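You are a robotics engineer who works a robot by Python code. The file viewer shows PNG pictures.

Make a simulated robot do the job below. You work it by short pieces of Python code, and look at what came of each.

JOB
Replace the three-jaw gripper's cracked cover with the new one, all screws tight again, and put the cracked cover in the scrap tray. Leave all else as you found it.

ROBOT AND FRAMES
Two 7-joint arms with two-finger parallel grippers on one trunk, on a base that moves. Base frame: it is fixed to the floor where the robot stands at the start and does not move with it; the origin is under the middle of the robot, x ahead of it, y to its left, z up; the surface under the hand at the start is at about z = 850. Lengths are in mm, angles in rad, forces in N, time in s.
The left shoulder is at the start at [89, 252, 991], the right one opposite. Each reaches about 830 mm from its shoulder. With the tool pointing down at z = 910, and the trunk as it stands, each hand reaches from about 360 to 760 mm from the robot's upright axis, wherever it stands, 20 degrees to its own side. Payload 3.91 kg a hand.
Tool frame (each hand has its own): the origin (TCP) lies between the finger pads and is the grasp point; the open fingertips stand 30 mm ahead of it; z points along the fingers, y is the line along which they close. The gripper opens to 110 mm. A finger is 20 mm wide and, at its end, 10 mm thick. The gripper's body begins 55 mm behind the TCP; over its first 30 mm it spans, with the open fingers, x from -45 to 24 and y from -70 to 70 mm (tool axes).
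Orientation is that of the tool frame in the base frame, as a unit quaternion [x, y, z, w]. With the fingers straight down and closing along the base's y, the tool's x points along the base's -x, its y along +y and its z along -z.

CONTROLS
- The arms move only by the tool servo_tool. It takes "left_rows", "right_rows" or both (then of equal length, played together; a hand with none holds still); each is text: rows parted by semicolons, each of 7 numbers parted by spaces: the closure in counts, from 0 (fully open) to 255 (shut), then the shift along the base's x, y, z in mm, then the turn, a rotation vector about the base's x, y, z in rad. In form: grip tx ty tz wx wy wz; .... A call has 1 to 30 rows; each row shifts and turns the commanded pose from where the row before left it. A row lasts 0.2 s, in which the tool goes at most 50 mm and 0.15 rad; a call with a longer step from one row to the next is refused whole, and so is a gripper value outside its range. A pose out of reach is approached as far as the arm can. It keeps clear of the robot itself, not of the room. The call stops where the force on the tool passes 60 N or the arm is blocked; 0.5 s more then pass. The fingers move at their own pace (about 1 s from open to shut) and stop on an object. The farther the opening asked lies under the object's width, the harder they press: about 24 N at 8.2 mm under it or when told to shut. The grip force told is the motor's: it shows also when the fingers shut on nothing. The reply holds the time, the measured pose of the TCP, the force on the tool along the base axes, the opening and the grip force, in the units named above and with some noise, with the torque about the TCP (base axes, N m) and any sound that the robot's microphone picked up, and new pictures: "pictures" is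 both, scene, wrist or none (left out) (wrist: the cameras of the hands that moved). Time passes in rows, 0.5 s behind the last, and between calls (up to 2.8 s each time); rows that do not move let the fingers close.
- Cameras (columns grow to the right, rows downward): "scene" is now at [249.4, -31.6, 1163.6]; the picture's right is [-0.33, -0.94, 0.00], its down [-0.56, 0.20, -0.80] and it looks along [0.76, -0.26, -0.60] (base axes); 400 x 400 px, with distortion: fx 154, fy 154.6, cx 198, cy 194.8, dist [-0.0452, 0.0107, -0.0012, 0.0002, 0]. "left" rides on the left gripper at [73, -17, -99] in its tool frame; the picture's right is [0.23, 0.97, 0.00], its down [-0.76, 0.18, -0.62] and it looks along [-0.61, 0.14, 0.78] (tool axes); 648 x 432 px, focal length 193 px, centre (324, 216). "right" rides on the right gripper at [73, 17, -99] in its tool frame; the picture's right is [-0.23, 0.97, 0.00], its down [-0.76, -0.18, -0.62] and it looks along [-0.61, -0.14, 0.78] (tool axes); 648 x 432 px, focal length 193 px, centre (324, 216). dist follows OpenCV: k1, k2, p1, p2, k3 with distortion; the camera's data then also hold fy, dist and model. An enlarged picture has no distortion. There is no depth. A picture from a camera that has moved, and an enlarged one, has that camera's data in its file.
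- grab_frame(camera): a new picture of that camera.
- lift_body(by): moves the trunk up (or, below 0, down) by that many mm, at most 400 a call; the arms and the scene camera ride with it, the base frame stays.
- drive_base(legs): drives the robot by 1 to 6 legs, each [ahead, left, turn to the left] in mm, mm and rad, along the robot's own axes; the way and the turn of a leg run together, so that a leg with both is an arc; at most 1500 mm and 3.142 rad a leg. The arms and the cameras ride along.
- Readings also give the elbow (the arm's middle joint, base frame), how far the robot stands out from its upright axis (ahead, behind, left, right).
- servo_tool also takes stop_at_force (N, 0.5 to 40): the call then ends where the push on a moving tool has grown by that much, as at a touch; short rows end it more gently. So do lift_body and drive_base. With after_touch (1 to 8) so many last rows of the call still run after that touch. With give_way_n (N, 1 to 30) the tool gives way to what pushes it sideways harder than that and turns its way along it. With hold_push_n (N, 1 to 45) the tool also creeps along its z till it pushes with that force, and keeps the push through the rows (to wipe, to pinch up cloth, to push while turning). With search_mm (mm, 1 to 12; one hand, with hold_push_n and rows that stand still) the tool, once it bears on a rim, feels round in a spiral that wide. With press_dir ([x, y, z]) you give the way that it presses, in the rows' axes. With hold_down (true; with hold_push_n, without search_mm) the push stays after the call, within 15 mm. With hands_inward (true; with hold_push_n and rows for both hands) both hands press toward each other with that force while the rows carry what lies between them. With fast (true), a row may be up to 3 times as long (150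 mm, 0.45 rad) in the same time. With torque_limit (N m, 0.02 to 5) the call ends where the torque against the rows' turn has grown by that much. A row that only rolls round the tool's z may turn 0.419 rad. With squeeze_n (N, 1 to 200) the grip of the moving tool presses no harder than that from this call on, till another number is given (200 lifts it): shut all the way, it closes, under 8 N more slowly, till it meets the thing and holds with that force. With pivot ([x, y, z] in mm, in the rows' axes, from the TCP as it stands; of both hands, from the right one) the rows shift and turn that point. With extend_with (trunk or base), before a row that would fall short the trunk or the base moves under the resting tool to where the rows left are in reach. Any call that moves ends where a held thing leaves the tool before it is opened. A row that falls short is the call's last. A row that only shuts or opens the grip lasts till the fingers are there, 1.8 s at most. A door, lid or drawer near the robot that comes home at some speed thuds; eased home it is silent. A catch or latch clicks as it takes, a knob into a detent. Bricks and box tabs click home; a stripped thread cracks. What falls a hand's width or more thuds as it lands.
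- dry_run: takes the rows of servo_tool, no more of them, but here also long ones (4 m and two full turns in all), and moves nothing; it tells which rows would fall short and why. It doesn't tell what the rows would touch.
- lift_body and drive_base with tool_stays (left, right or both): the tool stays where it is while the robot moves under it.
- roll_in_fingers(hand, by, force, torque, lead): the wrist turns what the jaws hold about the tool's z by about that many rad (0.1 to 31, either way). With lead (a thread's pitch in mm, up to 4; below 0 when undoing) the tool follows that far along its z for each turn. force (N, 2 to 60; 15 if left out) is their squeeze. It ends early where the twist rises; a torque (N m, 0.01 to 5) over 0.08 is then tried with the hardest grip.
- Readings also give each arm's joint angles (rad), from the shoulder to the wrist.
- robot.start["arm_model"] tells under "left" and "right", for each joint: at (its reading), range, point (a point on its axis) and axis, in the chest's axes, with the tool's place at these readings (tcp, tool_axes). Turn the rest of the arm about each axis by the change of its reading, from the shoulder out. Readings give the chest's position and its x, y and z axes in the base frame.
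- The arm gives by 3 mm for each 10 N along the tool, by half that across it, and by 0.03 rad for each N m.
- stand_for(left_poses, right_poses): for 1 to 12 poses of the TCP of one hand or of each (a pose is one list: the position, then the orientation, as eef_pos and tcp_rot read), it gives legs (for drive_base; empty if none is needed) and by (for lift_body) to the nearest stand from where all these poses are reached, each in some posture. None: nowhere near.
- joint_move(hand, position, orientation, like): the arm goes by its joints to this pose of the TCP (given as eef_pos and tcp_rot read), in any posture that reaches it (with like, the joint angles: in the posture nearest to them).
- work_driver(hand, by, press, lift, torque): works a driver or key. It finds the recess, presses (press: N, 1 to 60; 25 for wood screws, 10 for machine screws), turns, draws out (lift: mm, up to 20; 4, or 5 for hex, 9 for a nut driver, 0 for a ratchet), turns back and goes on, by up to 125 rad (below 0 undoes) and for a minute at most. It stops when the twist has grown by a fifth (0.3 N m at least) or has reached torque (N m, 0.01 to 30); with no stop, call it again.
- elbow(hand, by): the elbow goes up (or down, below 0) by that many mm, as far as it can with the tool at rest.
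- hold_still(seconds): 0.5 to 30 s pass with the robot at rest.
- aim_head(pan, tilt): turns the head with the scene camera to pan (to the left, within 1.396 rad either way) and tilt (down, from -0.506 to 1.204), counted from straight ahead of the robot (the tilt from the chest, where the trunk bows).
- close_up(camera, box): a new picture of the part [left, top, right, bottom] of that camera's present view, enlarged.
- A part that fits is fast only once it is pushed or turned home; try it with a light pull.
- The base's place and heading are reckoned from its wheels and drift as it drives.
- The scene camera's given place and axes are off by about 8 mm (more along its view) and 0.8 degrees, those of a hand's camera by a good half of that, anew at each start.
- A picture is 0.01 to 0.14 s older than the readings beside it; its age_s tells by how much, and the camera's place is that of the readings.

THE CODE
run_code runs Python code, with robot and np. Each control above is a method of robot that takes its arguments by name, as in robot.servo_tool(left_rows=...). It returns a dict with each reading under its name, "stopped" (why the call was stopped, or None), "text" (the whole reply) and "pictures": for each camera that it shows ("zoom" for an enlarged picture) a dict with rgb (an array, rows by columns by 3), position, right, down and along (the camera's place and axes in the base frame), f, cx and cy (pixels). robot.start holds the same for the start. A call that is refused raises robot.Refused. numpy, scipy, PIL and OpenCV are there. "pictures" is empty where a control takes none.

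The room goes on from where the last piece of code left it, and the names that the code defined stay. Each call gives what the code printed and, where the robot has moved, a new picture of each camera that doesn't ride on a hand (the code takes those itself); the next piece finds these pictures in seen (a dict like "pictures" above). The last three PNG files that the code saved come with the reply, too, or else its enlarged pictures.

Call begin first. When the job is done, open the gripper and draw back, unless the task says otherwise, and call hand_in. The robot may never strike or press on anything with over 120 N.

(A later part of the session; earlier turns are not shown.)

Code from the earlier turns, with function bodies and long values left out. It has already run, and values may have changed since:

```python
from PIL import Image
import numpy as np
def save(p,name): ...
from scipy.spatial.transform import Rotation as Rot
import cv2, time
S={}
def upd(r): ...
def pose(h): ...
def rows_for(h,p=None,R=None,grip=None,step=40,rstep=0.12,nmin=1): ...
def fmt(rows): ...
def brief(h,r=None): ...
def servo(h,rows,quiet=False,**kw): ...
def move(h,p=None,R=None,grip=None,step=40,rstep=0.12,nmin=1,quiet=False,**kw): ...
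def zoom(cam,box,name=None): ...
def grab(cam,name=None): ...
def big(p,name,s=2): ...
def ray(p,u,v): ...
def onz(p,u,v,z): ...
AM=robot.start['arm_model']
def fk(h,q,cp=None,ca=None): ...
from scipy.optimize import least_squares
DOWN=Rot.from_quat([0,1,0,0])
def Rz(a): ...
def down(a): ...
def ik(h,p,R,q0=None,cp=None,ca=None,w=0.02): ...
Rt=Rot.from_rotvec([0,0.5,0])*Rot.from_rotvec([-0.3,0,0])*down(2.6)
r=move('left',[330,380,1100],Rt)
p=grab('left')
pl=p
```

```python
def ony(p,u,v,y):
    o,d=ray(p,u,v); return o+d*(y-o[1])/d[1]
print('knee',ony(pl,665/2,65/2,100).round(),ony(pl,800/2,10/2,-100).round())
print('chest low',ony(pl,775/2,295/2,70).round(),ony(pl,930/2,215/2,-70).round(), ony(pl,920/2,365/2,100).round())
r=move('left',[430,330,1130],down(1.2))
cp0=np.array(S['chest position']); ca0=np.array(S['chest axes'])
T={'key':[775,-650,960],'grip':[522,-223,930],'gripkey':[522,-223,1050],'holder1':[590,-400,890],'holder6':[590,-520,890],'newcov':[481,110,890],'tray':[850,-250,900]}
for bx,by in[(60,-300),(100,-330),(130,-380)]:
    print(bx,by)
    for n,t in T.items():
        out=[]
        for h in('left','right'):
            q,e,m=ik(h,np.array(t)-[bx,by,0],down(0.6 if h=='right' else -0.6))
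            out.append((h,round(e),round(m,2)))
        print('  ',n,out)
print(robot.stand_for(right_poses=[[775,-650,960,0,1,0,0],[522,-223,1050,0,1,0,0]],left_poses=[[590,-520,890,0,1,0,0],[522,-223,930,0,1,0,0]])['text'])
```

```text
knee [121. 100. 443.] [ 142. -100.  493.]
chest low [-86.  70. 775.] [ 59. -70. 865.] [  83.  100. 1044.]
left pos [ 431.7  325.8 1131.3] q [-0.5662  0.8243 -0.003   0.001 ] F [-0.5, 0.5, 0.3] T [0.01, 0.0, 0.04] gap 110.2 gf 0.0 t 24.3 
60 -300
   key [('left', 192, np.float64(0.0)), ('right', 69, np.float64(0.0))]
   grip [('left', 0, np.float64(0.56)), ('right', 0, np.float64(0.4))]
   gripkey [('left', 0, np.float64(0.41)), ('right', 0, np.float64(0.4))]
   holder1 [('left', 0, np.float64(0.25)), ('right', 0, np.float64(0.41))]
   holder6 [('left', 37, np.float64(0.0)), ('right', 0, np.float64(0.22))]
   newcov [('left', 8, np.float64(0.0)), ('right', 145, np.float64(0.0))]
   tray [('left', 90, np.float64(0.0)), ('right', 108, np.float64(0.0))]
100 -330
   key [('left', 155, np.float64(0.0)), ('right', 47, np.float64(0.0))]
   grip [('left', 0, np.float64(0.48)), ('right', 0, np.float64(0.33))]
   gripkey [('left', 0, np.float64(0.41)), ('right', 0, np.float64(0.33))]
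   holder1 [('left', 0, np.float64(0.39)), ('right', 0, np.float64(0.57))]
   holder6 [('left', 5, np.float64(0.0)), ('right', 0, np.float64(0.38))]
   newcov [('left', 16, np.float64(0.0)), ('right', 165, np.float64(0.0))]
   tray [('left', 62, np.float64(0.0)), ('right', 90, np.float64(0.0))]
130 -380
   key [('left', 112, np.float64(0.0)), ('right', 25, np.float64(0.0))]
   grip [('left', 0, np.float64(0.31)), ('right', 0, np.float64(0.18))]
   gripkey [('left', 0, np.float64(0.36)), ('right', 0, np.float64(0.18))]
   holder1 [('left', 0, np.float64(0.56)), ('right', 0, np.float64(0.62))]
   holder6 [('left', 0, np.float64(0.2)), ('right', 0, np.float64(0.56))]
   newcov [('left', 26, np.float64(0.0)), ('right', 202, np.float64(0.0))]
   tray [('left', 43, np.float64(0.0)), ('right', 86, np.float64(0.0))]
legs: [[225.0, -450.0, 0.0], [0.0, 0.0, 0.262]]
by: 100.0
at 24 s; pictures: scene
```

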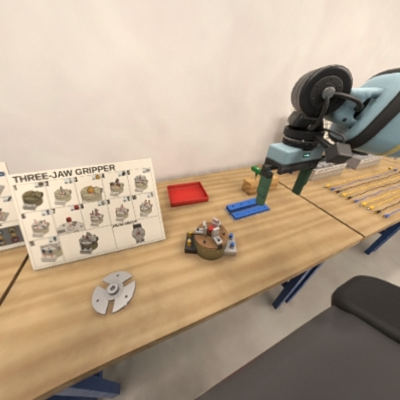

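```python
p=seen['scene']
print(onz(p,276,304,0).round(),onz(p,365,253,0).round(),onz(p,100,395,0).round())
r=upd(robot.drive_base(legs=[[0,-470,0],[110,0,0],[0,0,0.25]])); print(r['text'])
r=upd(robot.aim_head(pan=-0.35,tilt=0.55))
```

```text
[ 404. -765.    0.] [  374. -1935.     0.] [444. 430.   0.]
time_s: 30.9
left_eef_pos: [454.8, -52.1, 1130.7]
left_tcp_rot: [-0.663, 0.748, -0.001, 0.001]
left_wrist_force: [-0.2, 0.2, -0.4]
left_ft_torque: [-0.01, -0.01, -0.01]
left_finger_gap: 110.2
left_finger_force: 0.1
left_joint angles: [2.599, 1.082, -1.693, 1.913, -1.192, 1.831, -1.073]
left_elbow: [202.5, 95.4, 1227.6]
right_eef_pos: [587.5, -696.1, 1129.7]
right_tcp_rot: [-0.123, 0.992, 0.0, 0.0]
right_wrist_force: [0.0, -0.4, 0.5]
right_ft_torque: [0.01, 0.03, 0.01]
right_finger_gap: 110.1
right_finger_force: 0.0
right_joint angles: [2.601, 1.154, -1.649, 2.018, -1.168, 1.861, -2.225]
right_elbow: [440.9, -951.6, 1219.6]
trunk travel left (down, up): [-400.0, 114.0]
robot x, y, heading: [115.4, -473.6, 0.25]
stands out: [501.0, 291.0, 602.0, 613.0]
chest position: [160.3, -462.8, 1146.3]
chest axes: [[0.8659, 0.2184, -0.4501], [-0.2446, 0.9696, -0.0002], [0.4364, 0.1102, 0.893]]
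head pan, tilt: [-0.398, 0.6]
at 32 s; pictures: scene
```

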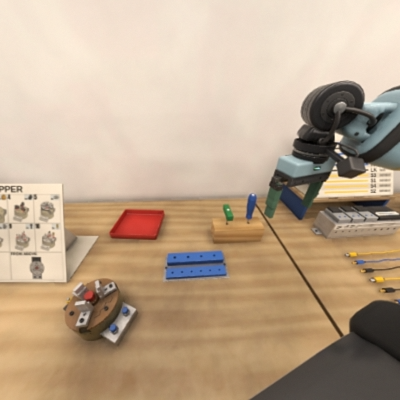

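```python
pa=zoom('scene',[205,183,272,250]); big(pa,'a.png')
pb=zoom('scene',[60,275,140,355]); big(pb,'b.png')
pc=zoom('scene',[162,232,232,302]); big(pc,'c.png')
```

```text
at 32 s; pictures: a.png, b.png, c.png
```

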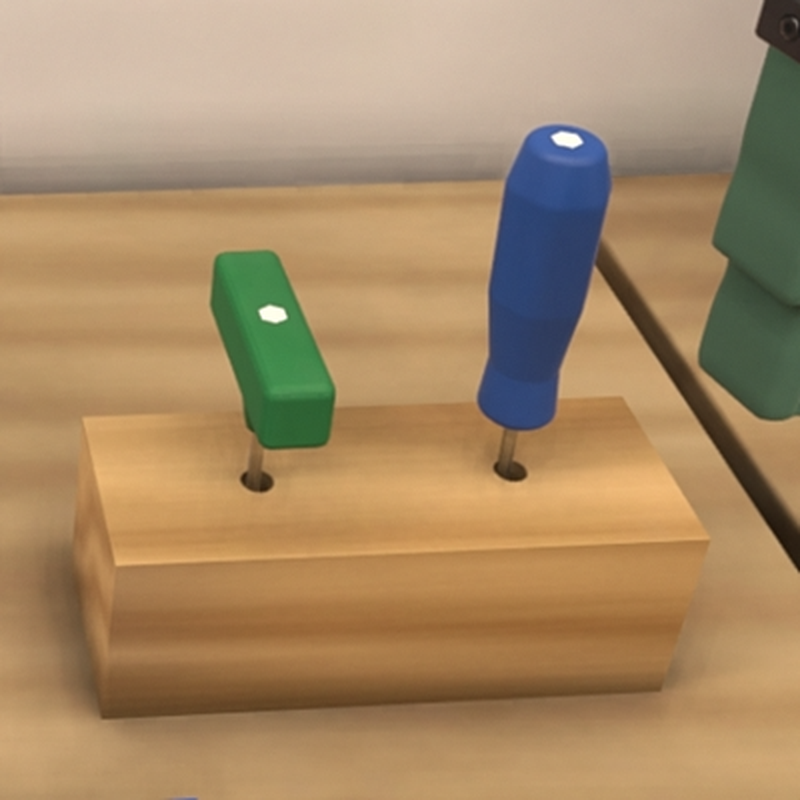

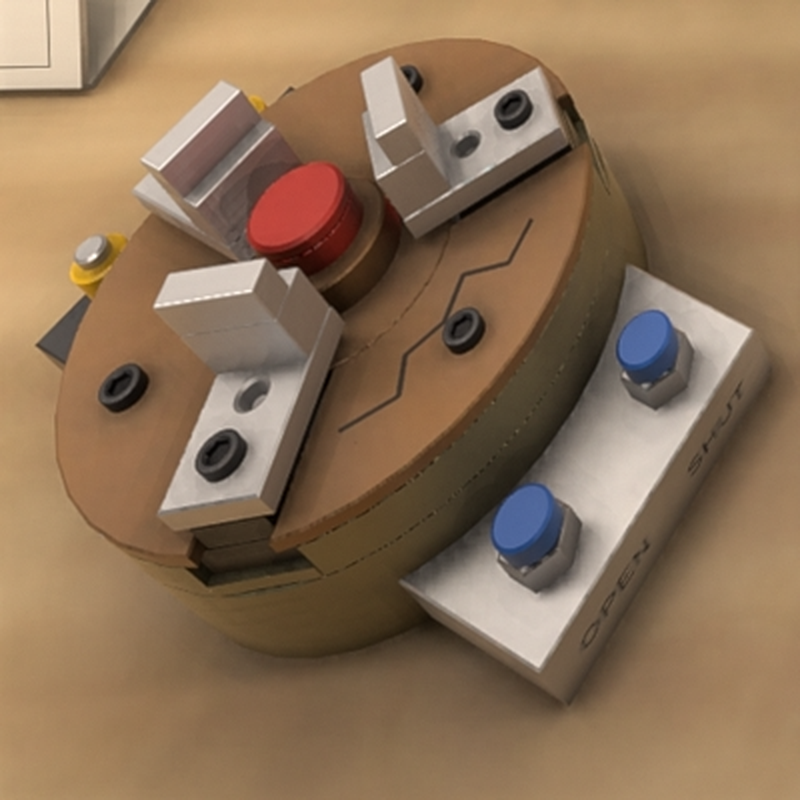

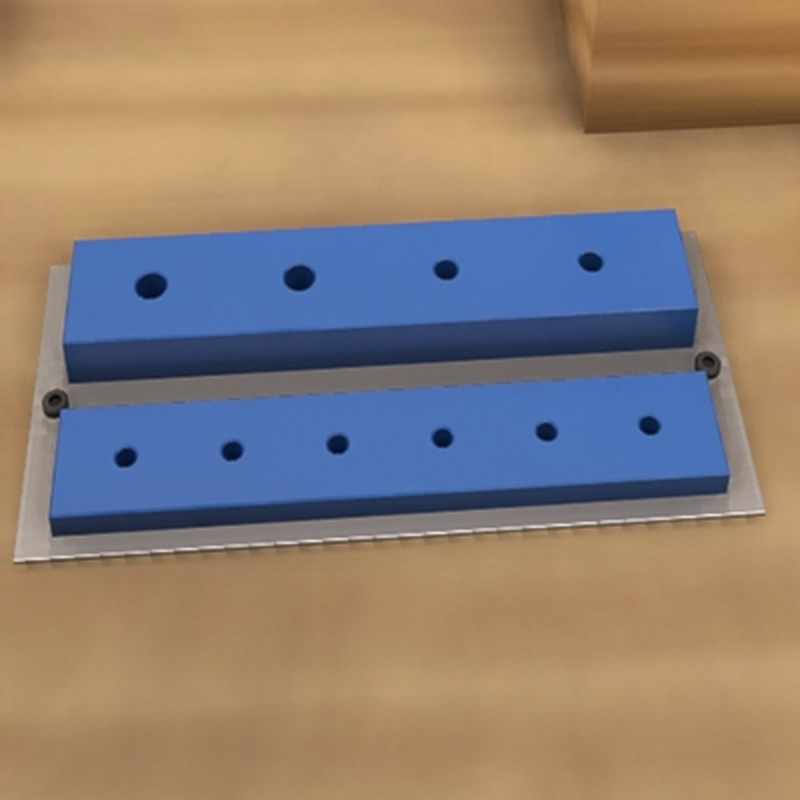

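```python
H0=[onz(pc,u/2,v/2,861) for u,v in[(126,457),(232,451),(338,444),(442,438),(546,432),(650,425)]]+[onz(pc,u/2,v/2,871) for u,v in[(151,286),(299,278),(446,270),(590,262)]]
H0=np.array(H0); print(H0.round(1))
print('key',onz(pa,257/2,482/2,905).round(),'driver',onz(pa,510/2,471/2,905).round())
def proj(p,X):
    X=np.atleast_2d(X)-np.array(p['position']); z=X@np.array(p['along'])
    return np.c_[p['cx']+p['f']*(X@np.array(p['right']))/z,p['cy']+p.get('fy',p['f'])*(X@np.array(p['down']))/z]
def look(cam,pts,margin=15,name=None,s=1,minw=108):
    p=grab(cam); uv=proj(p,pts); lo=uv.min(0)-margin; hi=uv.max(0)+margin
    W,Hh=(400,400) if cam=='scene' else (648,432)
    if cam=='scene': minw=67
    c=(lo+hi)/2; w=max(hi[0]-lo[0],(hi[1]-lo[1])*W/Hh,minw); w=min(w,W); w=int(np.ceil(w/3)*3); h=int(round(w*Hh/W))
    l=int(np.clip(round(c[0]-w/2),0,W-w)); t=int(np.clip(round(c[1]-h/2),0,Hh-h))
    z=zoom(cam,[l,t,l+w,t+h]); z['cam']=cam
    if name: big(z,name,s) if s!=1 else save(z,name)
    return z
c=H0.mean(0)
r=move('right',[c[0]-10,c[1],1060],down(0.3))
r=move('right',[c[0]+10,c[1],970],down(0.3))
z=look('right',H0,name='a.png',s=2); print({k:v for k,v in z.items() if k!='rgb'}, z['rgb'].shape)
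print(proj(z,H0).round()*2)
grab('right','b.png');
```

```text
[[ 618.3 -404.8  861. ]
 [ 617.  -435.1  861. ]
 [ 616.  -465.5  861. ]
 [ 614.7 -495.6  861. ]
 [ 613.4 -525.8  861. ]
 [ 612.5 -556.4  861. ]
 [ 666.8 -411.4  871. ]
 [ 665.  -456.9  871. ]
 [ 663.1 -502.5  871. ]
 [ 661.4 -547.6  871. ]]
key [ 778. -620.  905.] driver [ 774. -709.  905.]
right pos [ 620.3 -483.  1061.7] q [-0.147   0.9891  0.      0.    ] F [0.2, -0.1, 0.1] T [0.0, -0.01, 0.02] gap 110.1 gf 0.0 t 33.7 
right pos [ 647.6 -479.4  967.6] q [-0.153   0.9882  0.     -0.001 ] F [0.0, -0.3, 0.2] T [0.0, -0.01, -0.02] gap 110.1 gf 0.1 t 34.9 
{'position': array([ 572.7, -485.3, 1067.5]), 'right': array([-7.69e-02,  9.97e-01,  7.00e-04]), 'down': array([0.7797, 0.0597, 0.6232]), 'along': array([ 0.6213,  0.0485, -0.7821]), 'f': 672.9, 'cx': 327.5, 'cy': 473.8, 'age_s': 0.108, 'cam': 'right'} (432, 648, 3)
[[1188.  334.]
 [ 982.  306.]
 [ 770.  280.]
 [ 558.  254.]
 [ 336.  224.]
 [ 110.  196.]
 [1068.  668.]
 [ 788.  638.]
 [ 500.  606.]
 [ 204.  574.]]
at 35 s; pictures: scene, a.png, b.png
```

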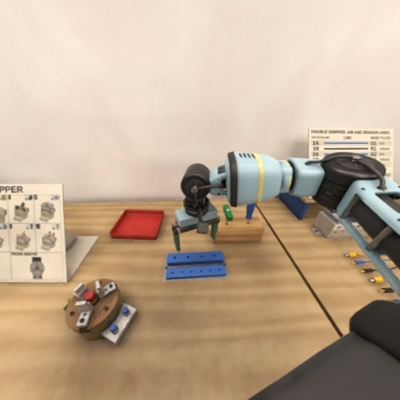

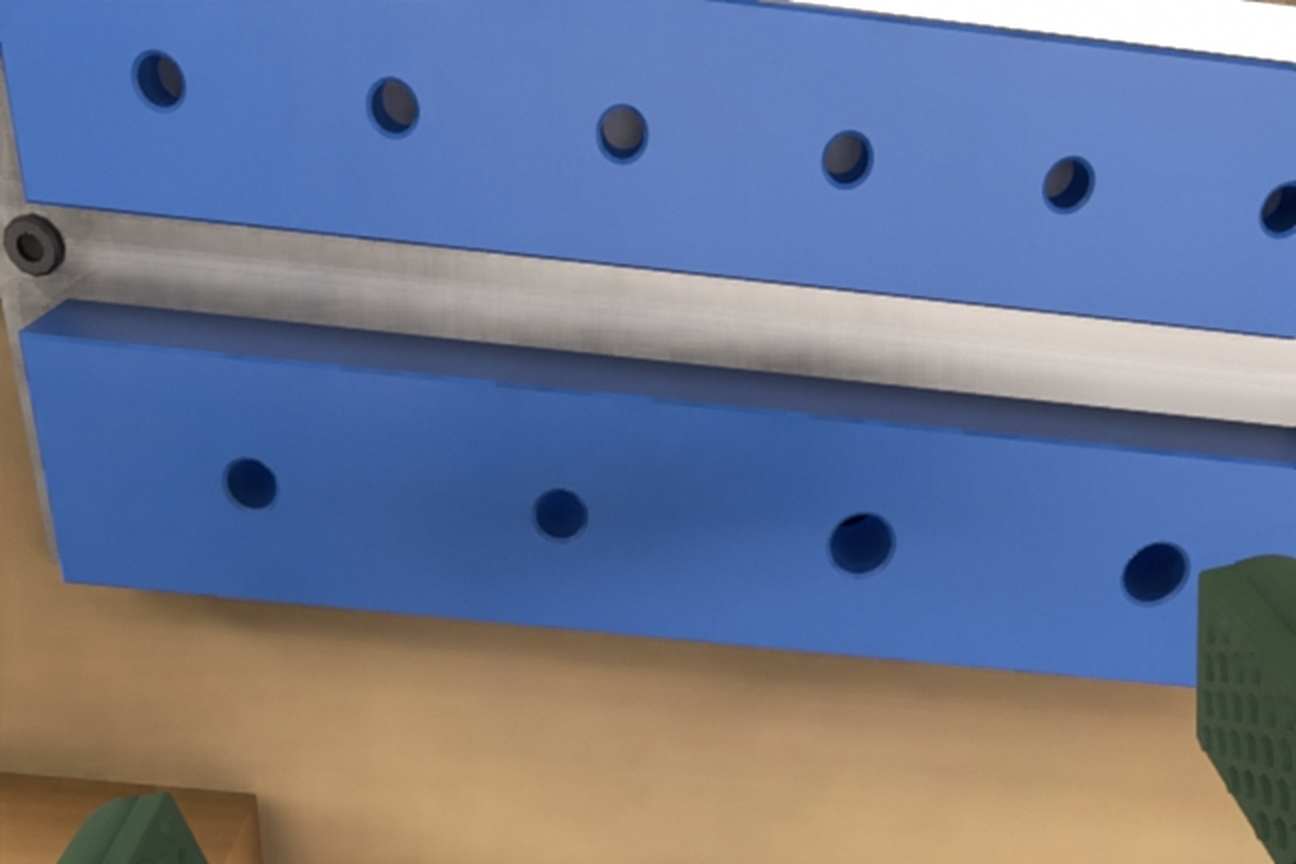

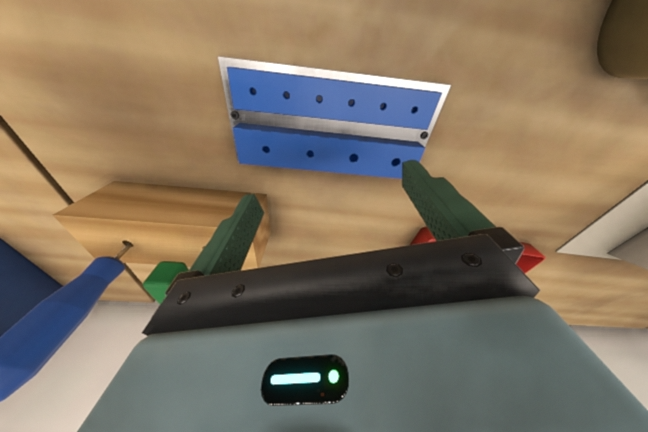

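```python
zz=[861]*6+[871]*4
uv=[(1281,209),(1069,183),(847,158),(622,132),(393,106),(159,79),(1156,572),(862,543),(561,513),(250,483)]
H1=np.array([onz(z,u/2,v/2,h) for (u,v),h in zip(uv,zz)]); print(H1.round(1))
c=H1.mean(0)
VR=[z]
def goto(h,p,R=None,tol=0.6,n=3,grip=None,**kw):
    r=move(h,p,R,grip=grip,quiet=True,**kw)
    for i in range(n):
        if r['stopped']: break
        P,Rm=pose(h)
        if np.linalg.norm(P-p)<tol and (R is None or (R*Rm.inv()).magnitude()<0.004): break
        r=move(h,p,R,quiet=True)
    brief(h,r)
    for k in r:
        if 'out of reach' in k: print('  !!',k,r[k])
    return r
views=[(0.3,1030,0,0),(1.2,1000,0,0),(1.9,980,0,0),(-0.4,980,0,0),(0.0,940,-10,0),(0.5,990,0,0.35)]
for a,h,dx,tl in views:
    R=down(a)*Rot.from_rotvec([0,tl,0])
    off=Rz(a).apply([20+dx+tl*100,0,0])
    p=np.array([c[0],c[1],h])+off
    d=robot.dry_run(right_rows=fmt(rows_for('right',p,R)))['text']
    if 'every row' not in d: print(a,d); continue
    r=move('right',p,R)
    robot.hold_still(seconds=0.5)
    VR.append(look('right',H1))
def sheet(ims,name,cols=3):
    h,w=ims[0].shape[:2]; n=len(ims); rows=(n+cols-1)//cols
    o=np.zeros((rows*h,cols*w,3),np.uint8)
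    for i,im in enumerate(ims): o[i//cols*h:i//cols*h+h,i%cols*w:i%cols*w+w]=im
    Image.fromarray(o).save(name)
sheet([v['rgb'] for v in VR],'a.png')
```

```text
[[ 601.7 -397.2  861. ]
 [ 600.8 -426.9  861. ]
 [ 600.2 -457.3  861. ]
 [ 599.5 -487.5  861. ]
 [ 598.9 -517.5  861. ]
 [ 598.2 -547.6  861. ]
 [ 649.8 -402.4  871. ]
 [ 648.7 -448.   871. ]
 [ 647.6 -493.4  871. ]
 [ 646.6 -538.9  871. ]]
right pos [ 637.9 -466.2 1031.4] q [-0.147   0.9891  0.002   0.    ] F [0.5, 0.7, 0.2] T [0.0, 0.0, 0.0] gap 110.1 gf 0.0 t 35.7 
right pos [ 627.1 -450.7  998.3] q [-0.5657  0.8246 -0.001   0.002 ] F [0.0, -0.3, -0.7] T [-0.02, -0.03, 0.0] gap 110.1 gf 0.0 t 38.1 
1.9 right hand would fall short: row 2, 3, 4, 5, 6 (row 2: joint 7 at its end (1 is at the shoulder); short by 2.0 mm and 0.07 rad; another posture of the arm reaches the last pose; with extend_with the robot looks for a place from which the rows are in reach)
right pos [ 638.1 -479.7  981.4] q [ 0.199  0.98   0.002 -0.002] F [0.0, -0.6, -0.4] T [0.01, -0.02, -0.01] gap 110.1 gf 0.2 t 42.3 
right pos [ 629.6 -473.1  943.5] q [ 0.001  1.    -0.002  0.002] F [0.0, -1.1, 0.7] T [-0.01, -0.02, -0.03] gap 110.1 gf 0.1 t 44.0 
right pos [ 666.9 -446.4  987.1] q [-0.245   0.9538 -0.041  -0.169 ] F [-0.9, 1.2, -0.9] T [-0.03, 0.02, 0.01] gap 110.1 gf 0.0 t 46.1
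at 47 s; pictures: scene, a.png
```

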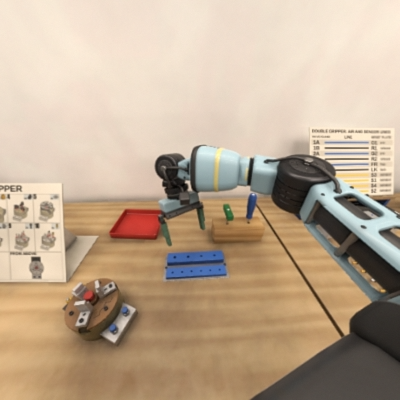

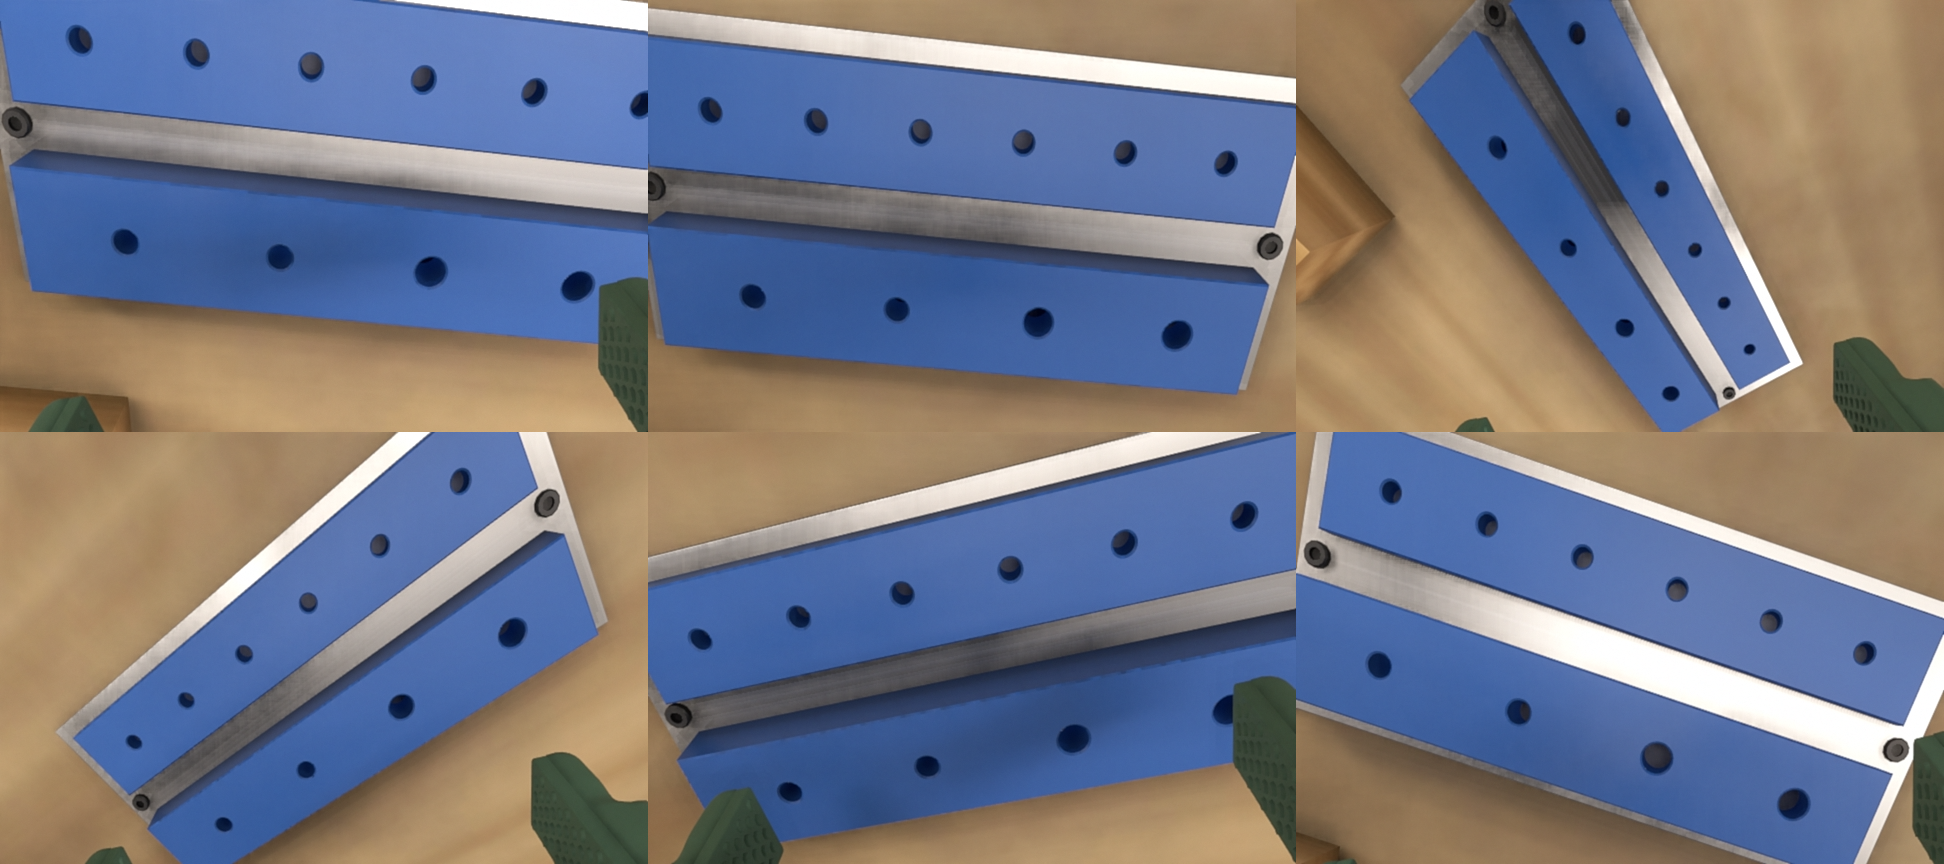

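```python
views=[(-1.1,990,0,0),(-1.9,970,0,0),(-2.7,1000,0,0)]
for a,h,dx,tl in views:
    R=down(a)*Rot.from_rotvec([0,tl,0])
    off=Rz(a).apply([20+dx+tl*100,0,0])
    p=np.array([c[0],c[1],h])+off
    d=robot.dry_run(right_rows=fmt(rows_for('right',p,R)))['text']
    if 'every row' not in d: print(a,d); continue
    r=move('right',p,R)
    robot.hold_still(seconds=0.5)
    VR.append(look('right',H1))
r=move('right',[c[0],c[1],1050],down(-1.2))
def det_holes(v):
    im=v['rgb'].astype(np.float32); b=im[...,2]
    bg=cv2.medianBlur(v['rgb'][...,2].copy(),71).astype(np.float32)
    m=(b<0.78*bg).astype(np.uint8)
    n,lab,st,cen=cv2.connectedComponentsWithStats(m)
    out=[]
    blue=(im[...,2]>1.4*im[...,0])
    for i in range(1,n):
        x,y,w,h,a=st[i]
        if a<50 or a>1600 or x<3 or y<3 or x+w>im.shape[1]-3 or y+h>im.shape[0]-3: continue
        cs,_=cv2.findContours((lab==i).astype(np.uint8),cv2.RETR_EXTERNAL,cv2.CHAIN_APPROX_NONE)
        hull=cv2.convexHull(cs[0]); M=cv2.moments(hull)
        if len(hull)<6: continue
        e=cv2.fitEllipse(hull)
        if min(e[1])/max(e[1])<0.55 or abs(M['m00']/(np.pi*e[1][0]*e[1][1]/4)-1)>0.08: continue
        ring=cv2.dilate((lab==i).astype(np.uint8),np.ones((9,9)))-cv2.dilate((lab==i).astype(np.uint8),np.ones((5,5)))
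        if blue[ring>0].mean()<0.9: continue
        out.append((M['m10']/M['m00']+0.5,M['m01']/M['m00']+0.5))
    return np.array(out)
def match(v,Hs,tol=12):
    d=det_holes(v); obs={}
    for u in d:
        P=np.array([onz(v,u[0],u[1],h[2]) for h in Hs]); e=np.linalg.norm(P-Hs,axis=1); j=e.argmin()
        if e[j]<tol: obs[j]=u
    return obs
OB=[match(v,H1) for v in VR]; print([len(o) for o in OB])
CAL={'right':np.zeros(7),'left':np.zeros(7),'scene':np.zeros(7)}
def corr(v,x=None):
    x=CAL[v['cam']] if x is None else x
    A=np.array([v['right'],v['down'],v['along']]).T
    U,_,Vt=np.linalg.svd(A); A=U@Vt
    B=A@Rot.from_rotvec(x[3:6]).as_matrix()
    w=dict(v); w['position']=np.array(v['position'])+A@x[:3]; w['right'],w['down'],w['along']=B.T; w['f']=v['f']*(1+x[6])
    return w
def ba(V,OB,H,usef=True):
    def f(x):
        cal=x[:7].copy(); P=x[7:].reshape(-1,3); e=[]
        for v,o in zip(V,OB):
            w=corr(v,cal)
            for j,u in o.items():
                dist=(P[j]-w['position'])@w['along']
                e+=list((proj(w,P[j])[0]-u)*dist/w['f'])
        return np.r_[e,cal[:3]*0.01,cal[3:6]*5,cal[6]*(5 if usef else 1e4)]
    s=least_squares(f,np.r_[np.zeros(7),H.ravel()],x_scale='jac'); e=f(s.x)[:-7]
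    i=0
    for o in OB:
        ee=e[i:i+2*len(o)].reshape(-1,2); i+=2*len(o); print(ee.mean(0).round(2),ee.std(0).round(2))
    return s.x[:7],s.x[7:].reshape(-1,3)
for usef in(True,False):
    cal,Hh=ba(VR,OB,H1,usef); print(cal.round(4)); print(Hh.round(2)); print(np.linalg.norm(np.diff(Hh,axis=0),axis=1).round(2))
```

```text
right pos [ 628.5 -488.5  990.8] q [ 0.5231  0.8522 -0.001  -0.003 ] F [-0.1, -0.6, -0.3] T [-0.04, -0.02, 0.03] gap 110.1 gf 0.1 t 49.9 
right pos [ 611.4 -490.4  970.1] q [0.8139 0.581  0.     0.002 ] F [0.1, 0.0, -1.1] T [-0.01, -0.03, 0.01] gap 110.1 gf 0.0 t 52.1 
right pos [ 602.5 -478.7  999.5] q [0.9757 0.2189 0.     0.001 ] F [0.6, -0.1, -0.2] T [-0.02, 0.0, -0.01] gap 110.1 gf 0.1 t 54.3 
right pos [ 619.7 -473.3 1051.9] q [ 0.5627  0.8266 -0.001  -0.001 ] F [-0.1, -0.5, -1.1] T [-0.01, -0.01, 0.01] gap 110.1 gf 0.1 t 57.8 
[9, 10, 8, 10, 9, 10, 8, 7, 10]
[-0.06 -0.19] [0.12 0.08]
[ 0.82 -0.58] [0.21 0.13]
[0.11 0.16] [0.13 0.18]
[-0.16  1.19] [0.14 0.14]
[ 0.51 -0.69] [0.43 0.27]
[-0.52  0.06] [0.23 0.22]
[-0.17  0.54] [0.14 0.19]
[-0.46  0.24] [0.3 0.3]
[-0.17 -0.6 ] [0.27 0.13]
[-3.7310e+00  1.0804e+00  1.7575e+00  1.0400e-02 -3.7000e-03  2.2200e-02
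 -1.0600e-02]
[[ 601.84 -399.96  864.08]
 [ 600.61 -429.66  863.72]
 [ 599.3  -459.47  863.12]
 [ 597.91 -489.38  863.26]
 [ 596.59 -519.28  863.  ]
 [ 595.32 -549.07  863.36]
 [ 649.03 -406.79  874.26]
 [ 647.38 -451.57  873.21]
 [ 645.46 -496.46  872.93]
 [ 643.5  -541.38  872.73]]
[ 29.72  29.85  29.94  29.94  29.82 152.47  44.83  44.93  44.97]
[-0.02 -0.22] [0.12 0.08]
[ 0.83 -0.62] [0.16 0.12]
[0.11 0.23] [0.15 0.21]
[-0.21  1.19] [0.18 0.16]
[ 0.48 -0.69] [0.44 0.26]
[-0.5   0.06] [0.17 0.19]
[-0.19  0.58] [0.16 0.14]
[-0.42  0.27] [0.29 0.22]
[-0.17 -0.65] [0.27 0.11]
[-3.7018  1.6986  0.6793  0.0147 -0.0039  0.0224 -0.    ]
[[ 601.89 -400.03  863.91]
 [ 600.67 -429.75  863.73]
 [ 599.37 -459.51  863.24]
 [ 597.97 -489.32  863.37]
 [ 596.65 -519.16  863.  ]
 [ 595.35 -548.94  863.22]
 [ 649.1  -406.86  873.88]
 [ 647.33 -451.65  873.25]
 [ 645.37 -496.36  873.08]
 [ 643.42 -541.14  872.74]]
[ 29.75  29.79  29.85  29.87  29.81 152.28  44.83  44.76  44.82]
at 58 s; pictures: scene, 084_zoom.png, 089_zoom.png, 094_zoom.png
```

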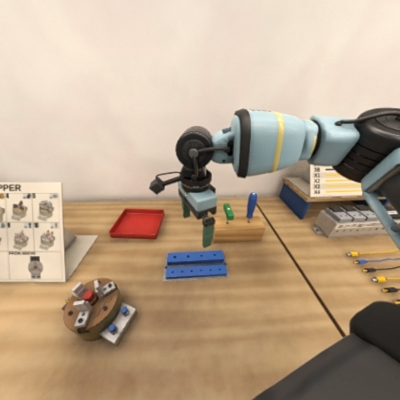

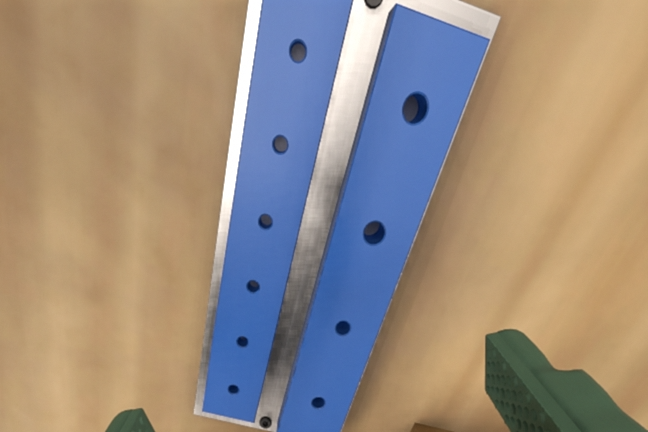

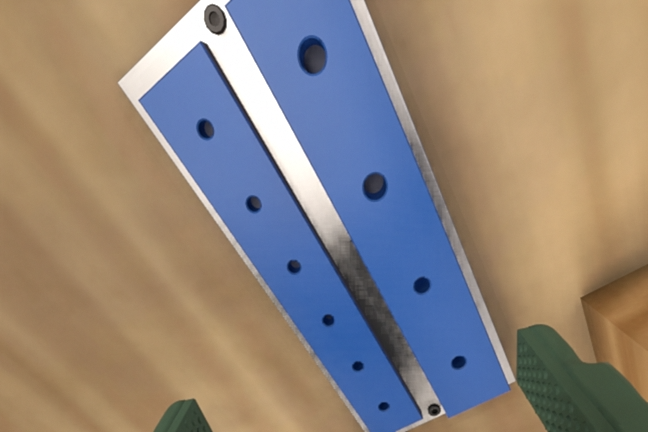

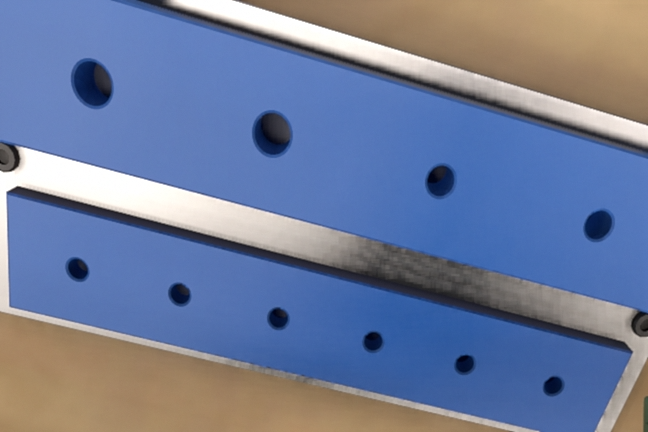

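```python
CAL['right'],Hh=ba(VR,OB,H1,False)
def tri(obs):
    A=np.zeros((3,3)); b=np.zeros(3); L=[]
    for v,u,w in obs:
        o,d=ray(corr(v),u,w); M=np.eye(3)-np.outer(d,d); A+=M; b+=M@o; L.append((o,M))
    X=np.linalg.solve(A,b); return X,[round(float(np.linalg.norm(M@(X-o))),2) for o,M in L]
KP=np.array([[760,-612,965],[760,-612,905],[725,-612,965],[795,-612,965]])
VK=[]
for p,a in[([735,-590,1090],0.0),([760,-612,1075],0.9),([745,-612,1075],-0.7)]:
    d=robot.dry_run(right_rows=fmt(rows_for('right',p,down(a))))['text']
    if 'every row' not in d: print(a,d); continue
    r=move('right',p,down(a)); robot.hold_still(seconds=0.5)
    VK.append(look('right',KP,margin=20))
for v,n in zip(VK,'abc'): big(v,n+'.png')
```

```text
[-0.02 -0.22] [0.12 0.08]
[ 0.83 -0.62] [0.16 0.12]
[0.11 0.23] [0.15 0.21]
[-0.21  1.19] [0.18 0.16]
[ 0.48 -0.69] [0.44 0.26]
[-0.5   0.06] [0.17 0.19]
[-0.19  0.58] [0.16 0.14]
[-0.42  0.27] [0.29 0.22]
[-0.17 -0.65] [0.27 0.11]
right pos [ 732.4 -590.5 1088. ] q [ 0.003  1.     0.    -0.002] F [-0.4, -0.6, 0.3] T [-0.01, -0.02, 0.0] gap 110.1 gf 0.0 t 60.2 
0.9 right hand would fall short: row 8 (row 8: joint 7 at its end (1 is at the shoulder); short by 4.0 mm and 0.105 rad; another posture of the arm reaches the last pose; with extend_with the robot looks for a place from which the rows are in reach)
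right pos [ 746.6 -612.8 1074.7] q [ 0.344  0.939 -0.001  0.   ] F [-0.3, -0.2, -0.9] T [0.0, -0.02, -0.03] gap 110.1 gf 0.0 t 62.3
at 63 s; pictures: scene, a.png, b.png
```

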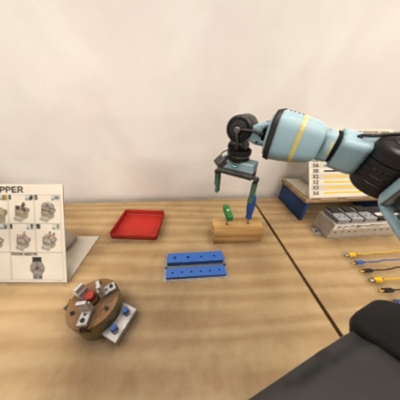

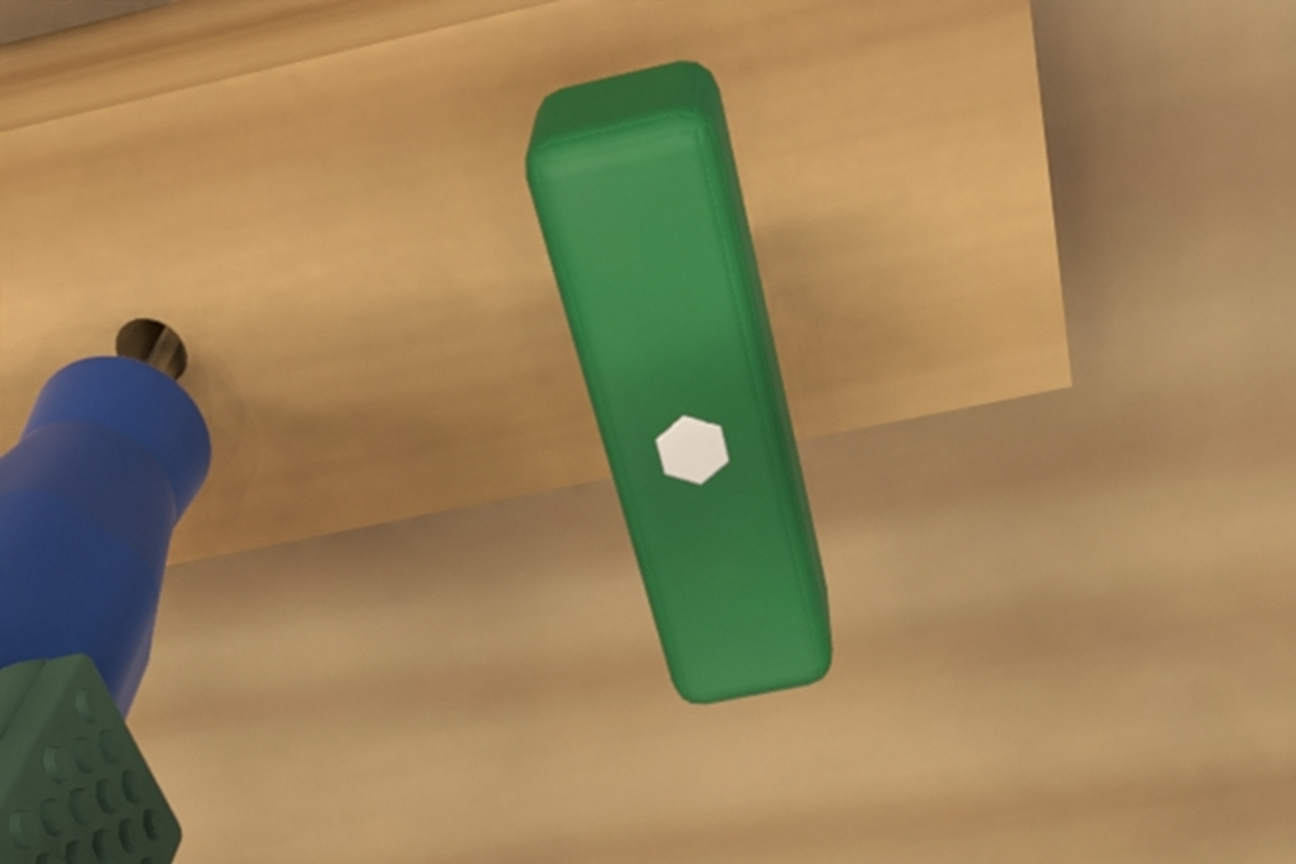

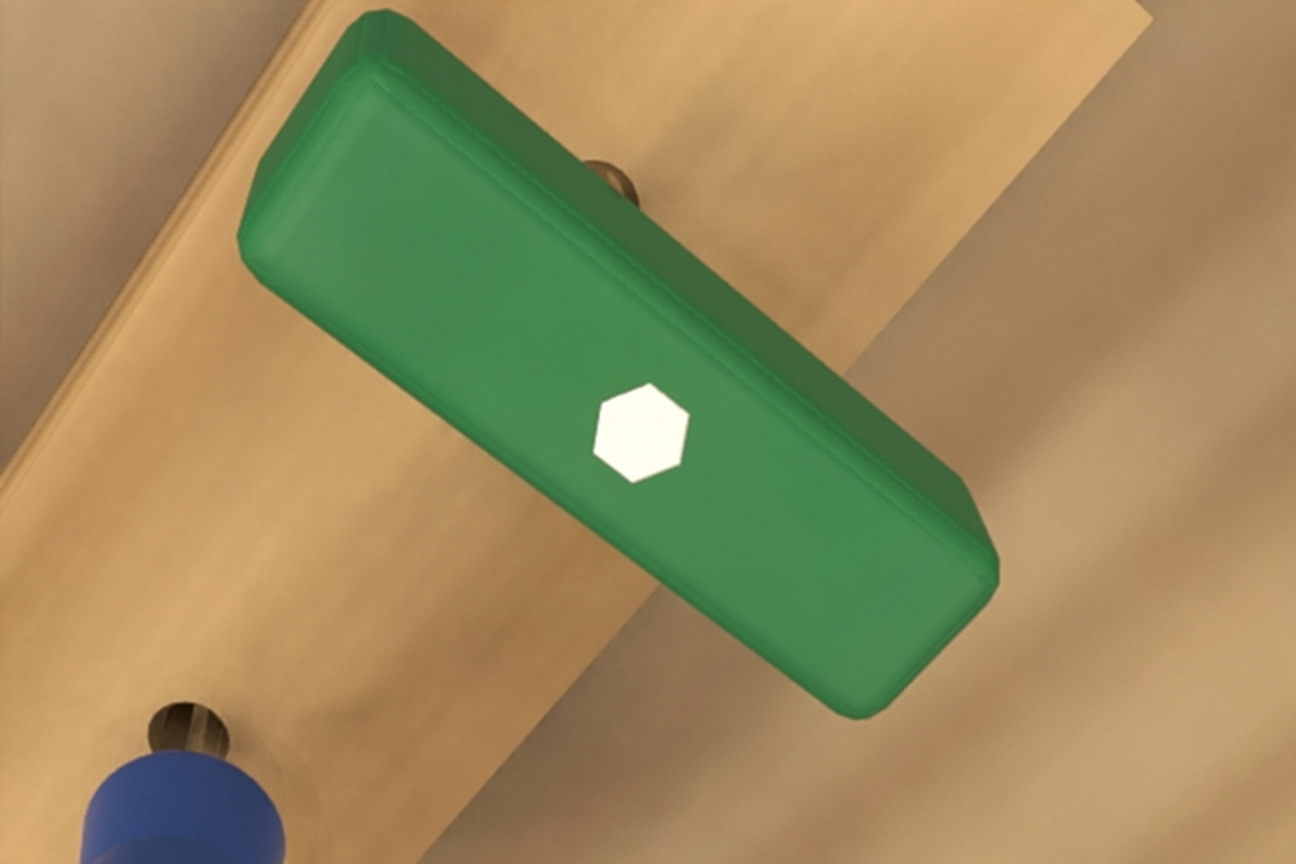

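```python
def ortho(v,c,half=30,res=0.1,grid=5,marks=(),ang=0.0):
    # top view on plane z=c[2]; up = +x, left = +y (rotated by ang)
    w=corr(v); n=int(2*half/res); s=(np.arange(n)+0.5)*res-half
    A,B=np.meshgrid(-s,-s,indexing='ij')
    ex=Rz(ang).apply([1,0,0]); ey=Rz(ang).apply([0,1,0])
    X=np.array(c,float)+A[...,None]*ex+B[...,None]*ey
    uv=(proj(w,X.reshape(-1,3))-0.5).reshape(n,n,2).astype(np.float32)
    im=cv2.remap(v['rgb'],uv[...,0],uv[...,1],cv2.INTER_CUBIC)
    if grid:
        ov=im.copy()
        for k in range(-int(half//grid),int(half//grid)+1):
            i=int(round((half-k*grid)/res)); col=(255,255,0) if k==0 else (0,255,255)
            cv2.line(ov,(i,0),(i,n),col,1); cv2.line(ov,(0,i),(n,i),col,1)
        im=cv2.addWeighted(ov,0.35,im,0.65,0)
        for k in range(-int(half//grid),int(half//grid)+1):
            i=int(round((half-k*grid)/res))
            cv2.putText(im,'%g'%(k*grid),(i+1,10),0,0.35,(255,255,255),1); cv2.putText(im,'%g'%(k*grid),(1,i-1),0,0.35,(255,255,255),1)
    for m in marks:
        d=np.array(m[:2])-np.array(c[:2]); a=d@ex[:2]; b=d@ey[:2]
        cv2.circle(im,(int(round(((half-b)/res-0.5)*16)),int(round(((half-a)/res-0.5)*16))),int((m[3] if len(m)>3 else 0.3)/res*16),(255,0,255),1,cv2.LINE_AA,4)
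    return im
r=move('right',[715,-612,1020],down(-0.3)); robot.hold_still(seconds=0.5)
VK.append(look('right',KP,margin=20,name='c.png',s=2))
print(tri([(VK[0],692.5/2,450/2),(VK[1],641.5/2,433/2)]))
print(tri([(VK[0],152/2,350/2),(VK[1],189/2,734/2)]))
print(tri([(VK[0],1072/2,386/2),(VK[1],1153/2,20/2)]))
```

```text
right pos [ 712.5 -612.9 1018.9] q [0.147  0.9891 0.003  0.003 ] F [0.1, 0.5, 0.0] T [-0.01, -0.02, 0.01] gap 110.1 gf 0.1 t 64.0 
(array([ 747.68737958, -606.73403444,  988.88063911]), [0.48, 0.48])
(array([ 741.93082913, -692.02759545,  918.43641563]), [0.63, 0.63])
(array([ 783.39592495, -556.65051952,  919.04781424]), [0.79, 0.79])
at 64 s; pictures: scene, c.png
```

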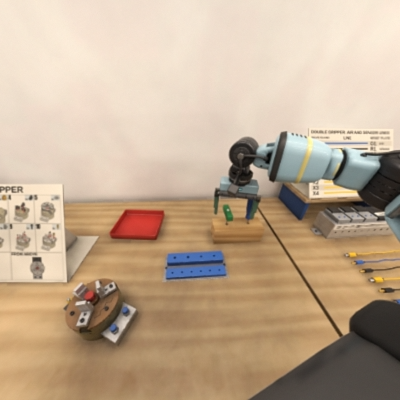

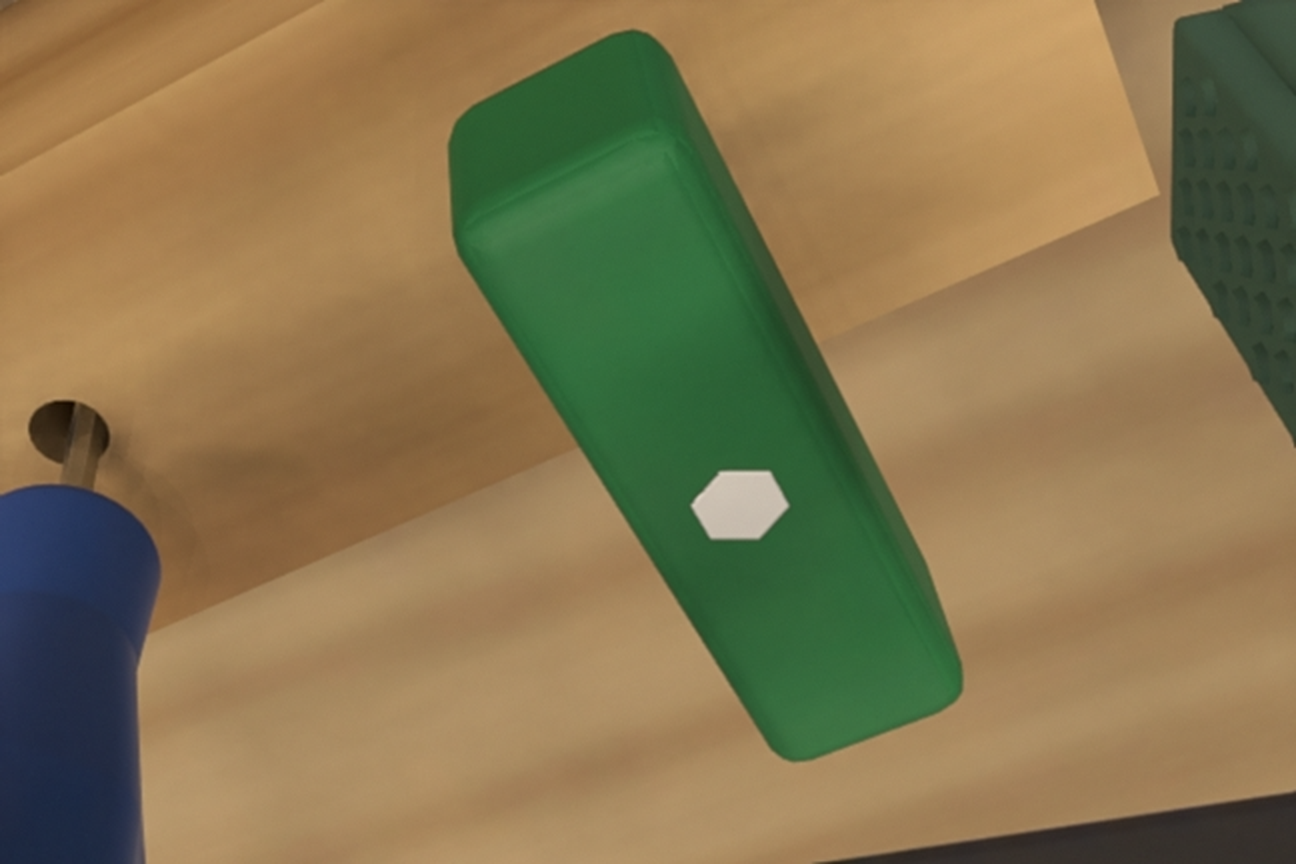

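```python
print(tri([(VK[0],692.5/2,450/2),(VK[1],641.5/2,433/2),(VK[2],740.5/2,505.5/2)]))
print(tri([(VK[0],152/2,350/2),(VK[1],189/2,734/2),(VK[2],69/2,431/2)]))
print(tri([(VK[0],1072/2,386/2),(VK[1],1153/2,20/2),(VK[2],1159/2,194/2)]))
def onx(p,u,v,x):
    o,d=ray(p,u,v); return o+d*(x-o[0])/d[0]
print('scene: driver top',onx(pa,283,70,755),'hole',onx(pa,255,235.5,755),'key top',onx(pa,136,157,758),'hole',onx(pa,128.5,241,758))
r=move('right',[700,-600,1085],down(-0.3))
r=move('right',[700,-590,1090],down(-1.0)); robot.hold_still(seconds=0.5)
VK.append(look('right',np.array([[748,-607,990],[745,-607,918],[742,-692,918],[742,-692,1060]]),margin=20,name='b.png',s=2))
sheet([ortho(v,[747.7,-606.7,989],half=50,res=0.2,grid=10) for v in VK[:3]],'a.png')
```

```text
(array([ 747.42793972, -606.39604358,  989.67365853]), [0.41, 0.61, 0.36])
(array([ 741.25930992, -690.28253233,  921.91265272]), [0.8, 0.63, 0.37])
(array([ 781.23802575, -556.71594631,  924.70790176]), [0.88, 0.94, 0.4])
scene: driver top [ 755.         -692.27060659 1051.87518989] hole [ 755.         -698.03721267  923.22266828] key top [ 758.         -611.10647029  992.32501556] hole [ 758.         -613.26897005  923.55381553]
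right pos [ 701.2 -600.3 1084.5] q [ 0.1521  0.9884 -0.004   0.    ] F [-0.1, -0.1, 0.3] T [-0.02, -0.01, -0.02] gap 110.1 gf 0.0 t 65.3 
right pos [ 700.6 -587.6 1091.4] q [ 0.4789  0.8779  0.001  -0.001 ] F [-0.1, 0.6, 0.6] T [0.02, -0.03, 0.01] gap 110.1 gf 0.0 t 66.9
at 67 s; pictures: scene, b.png, a.png
```

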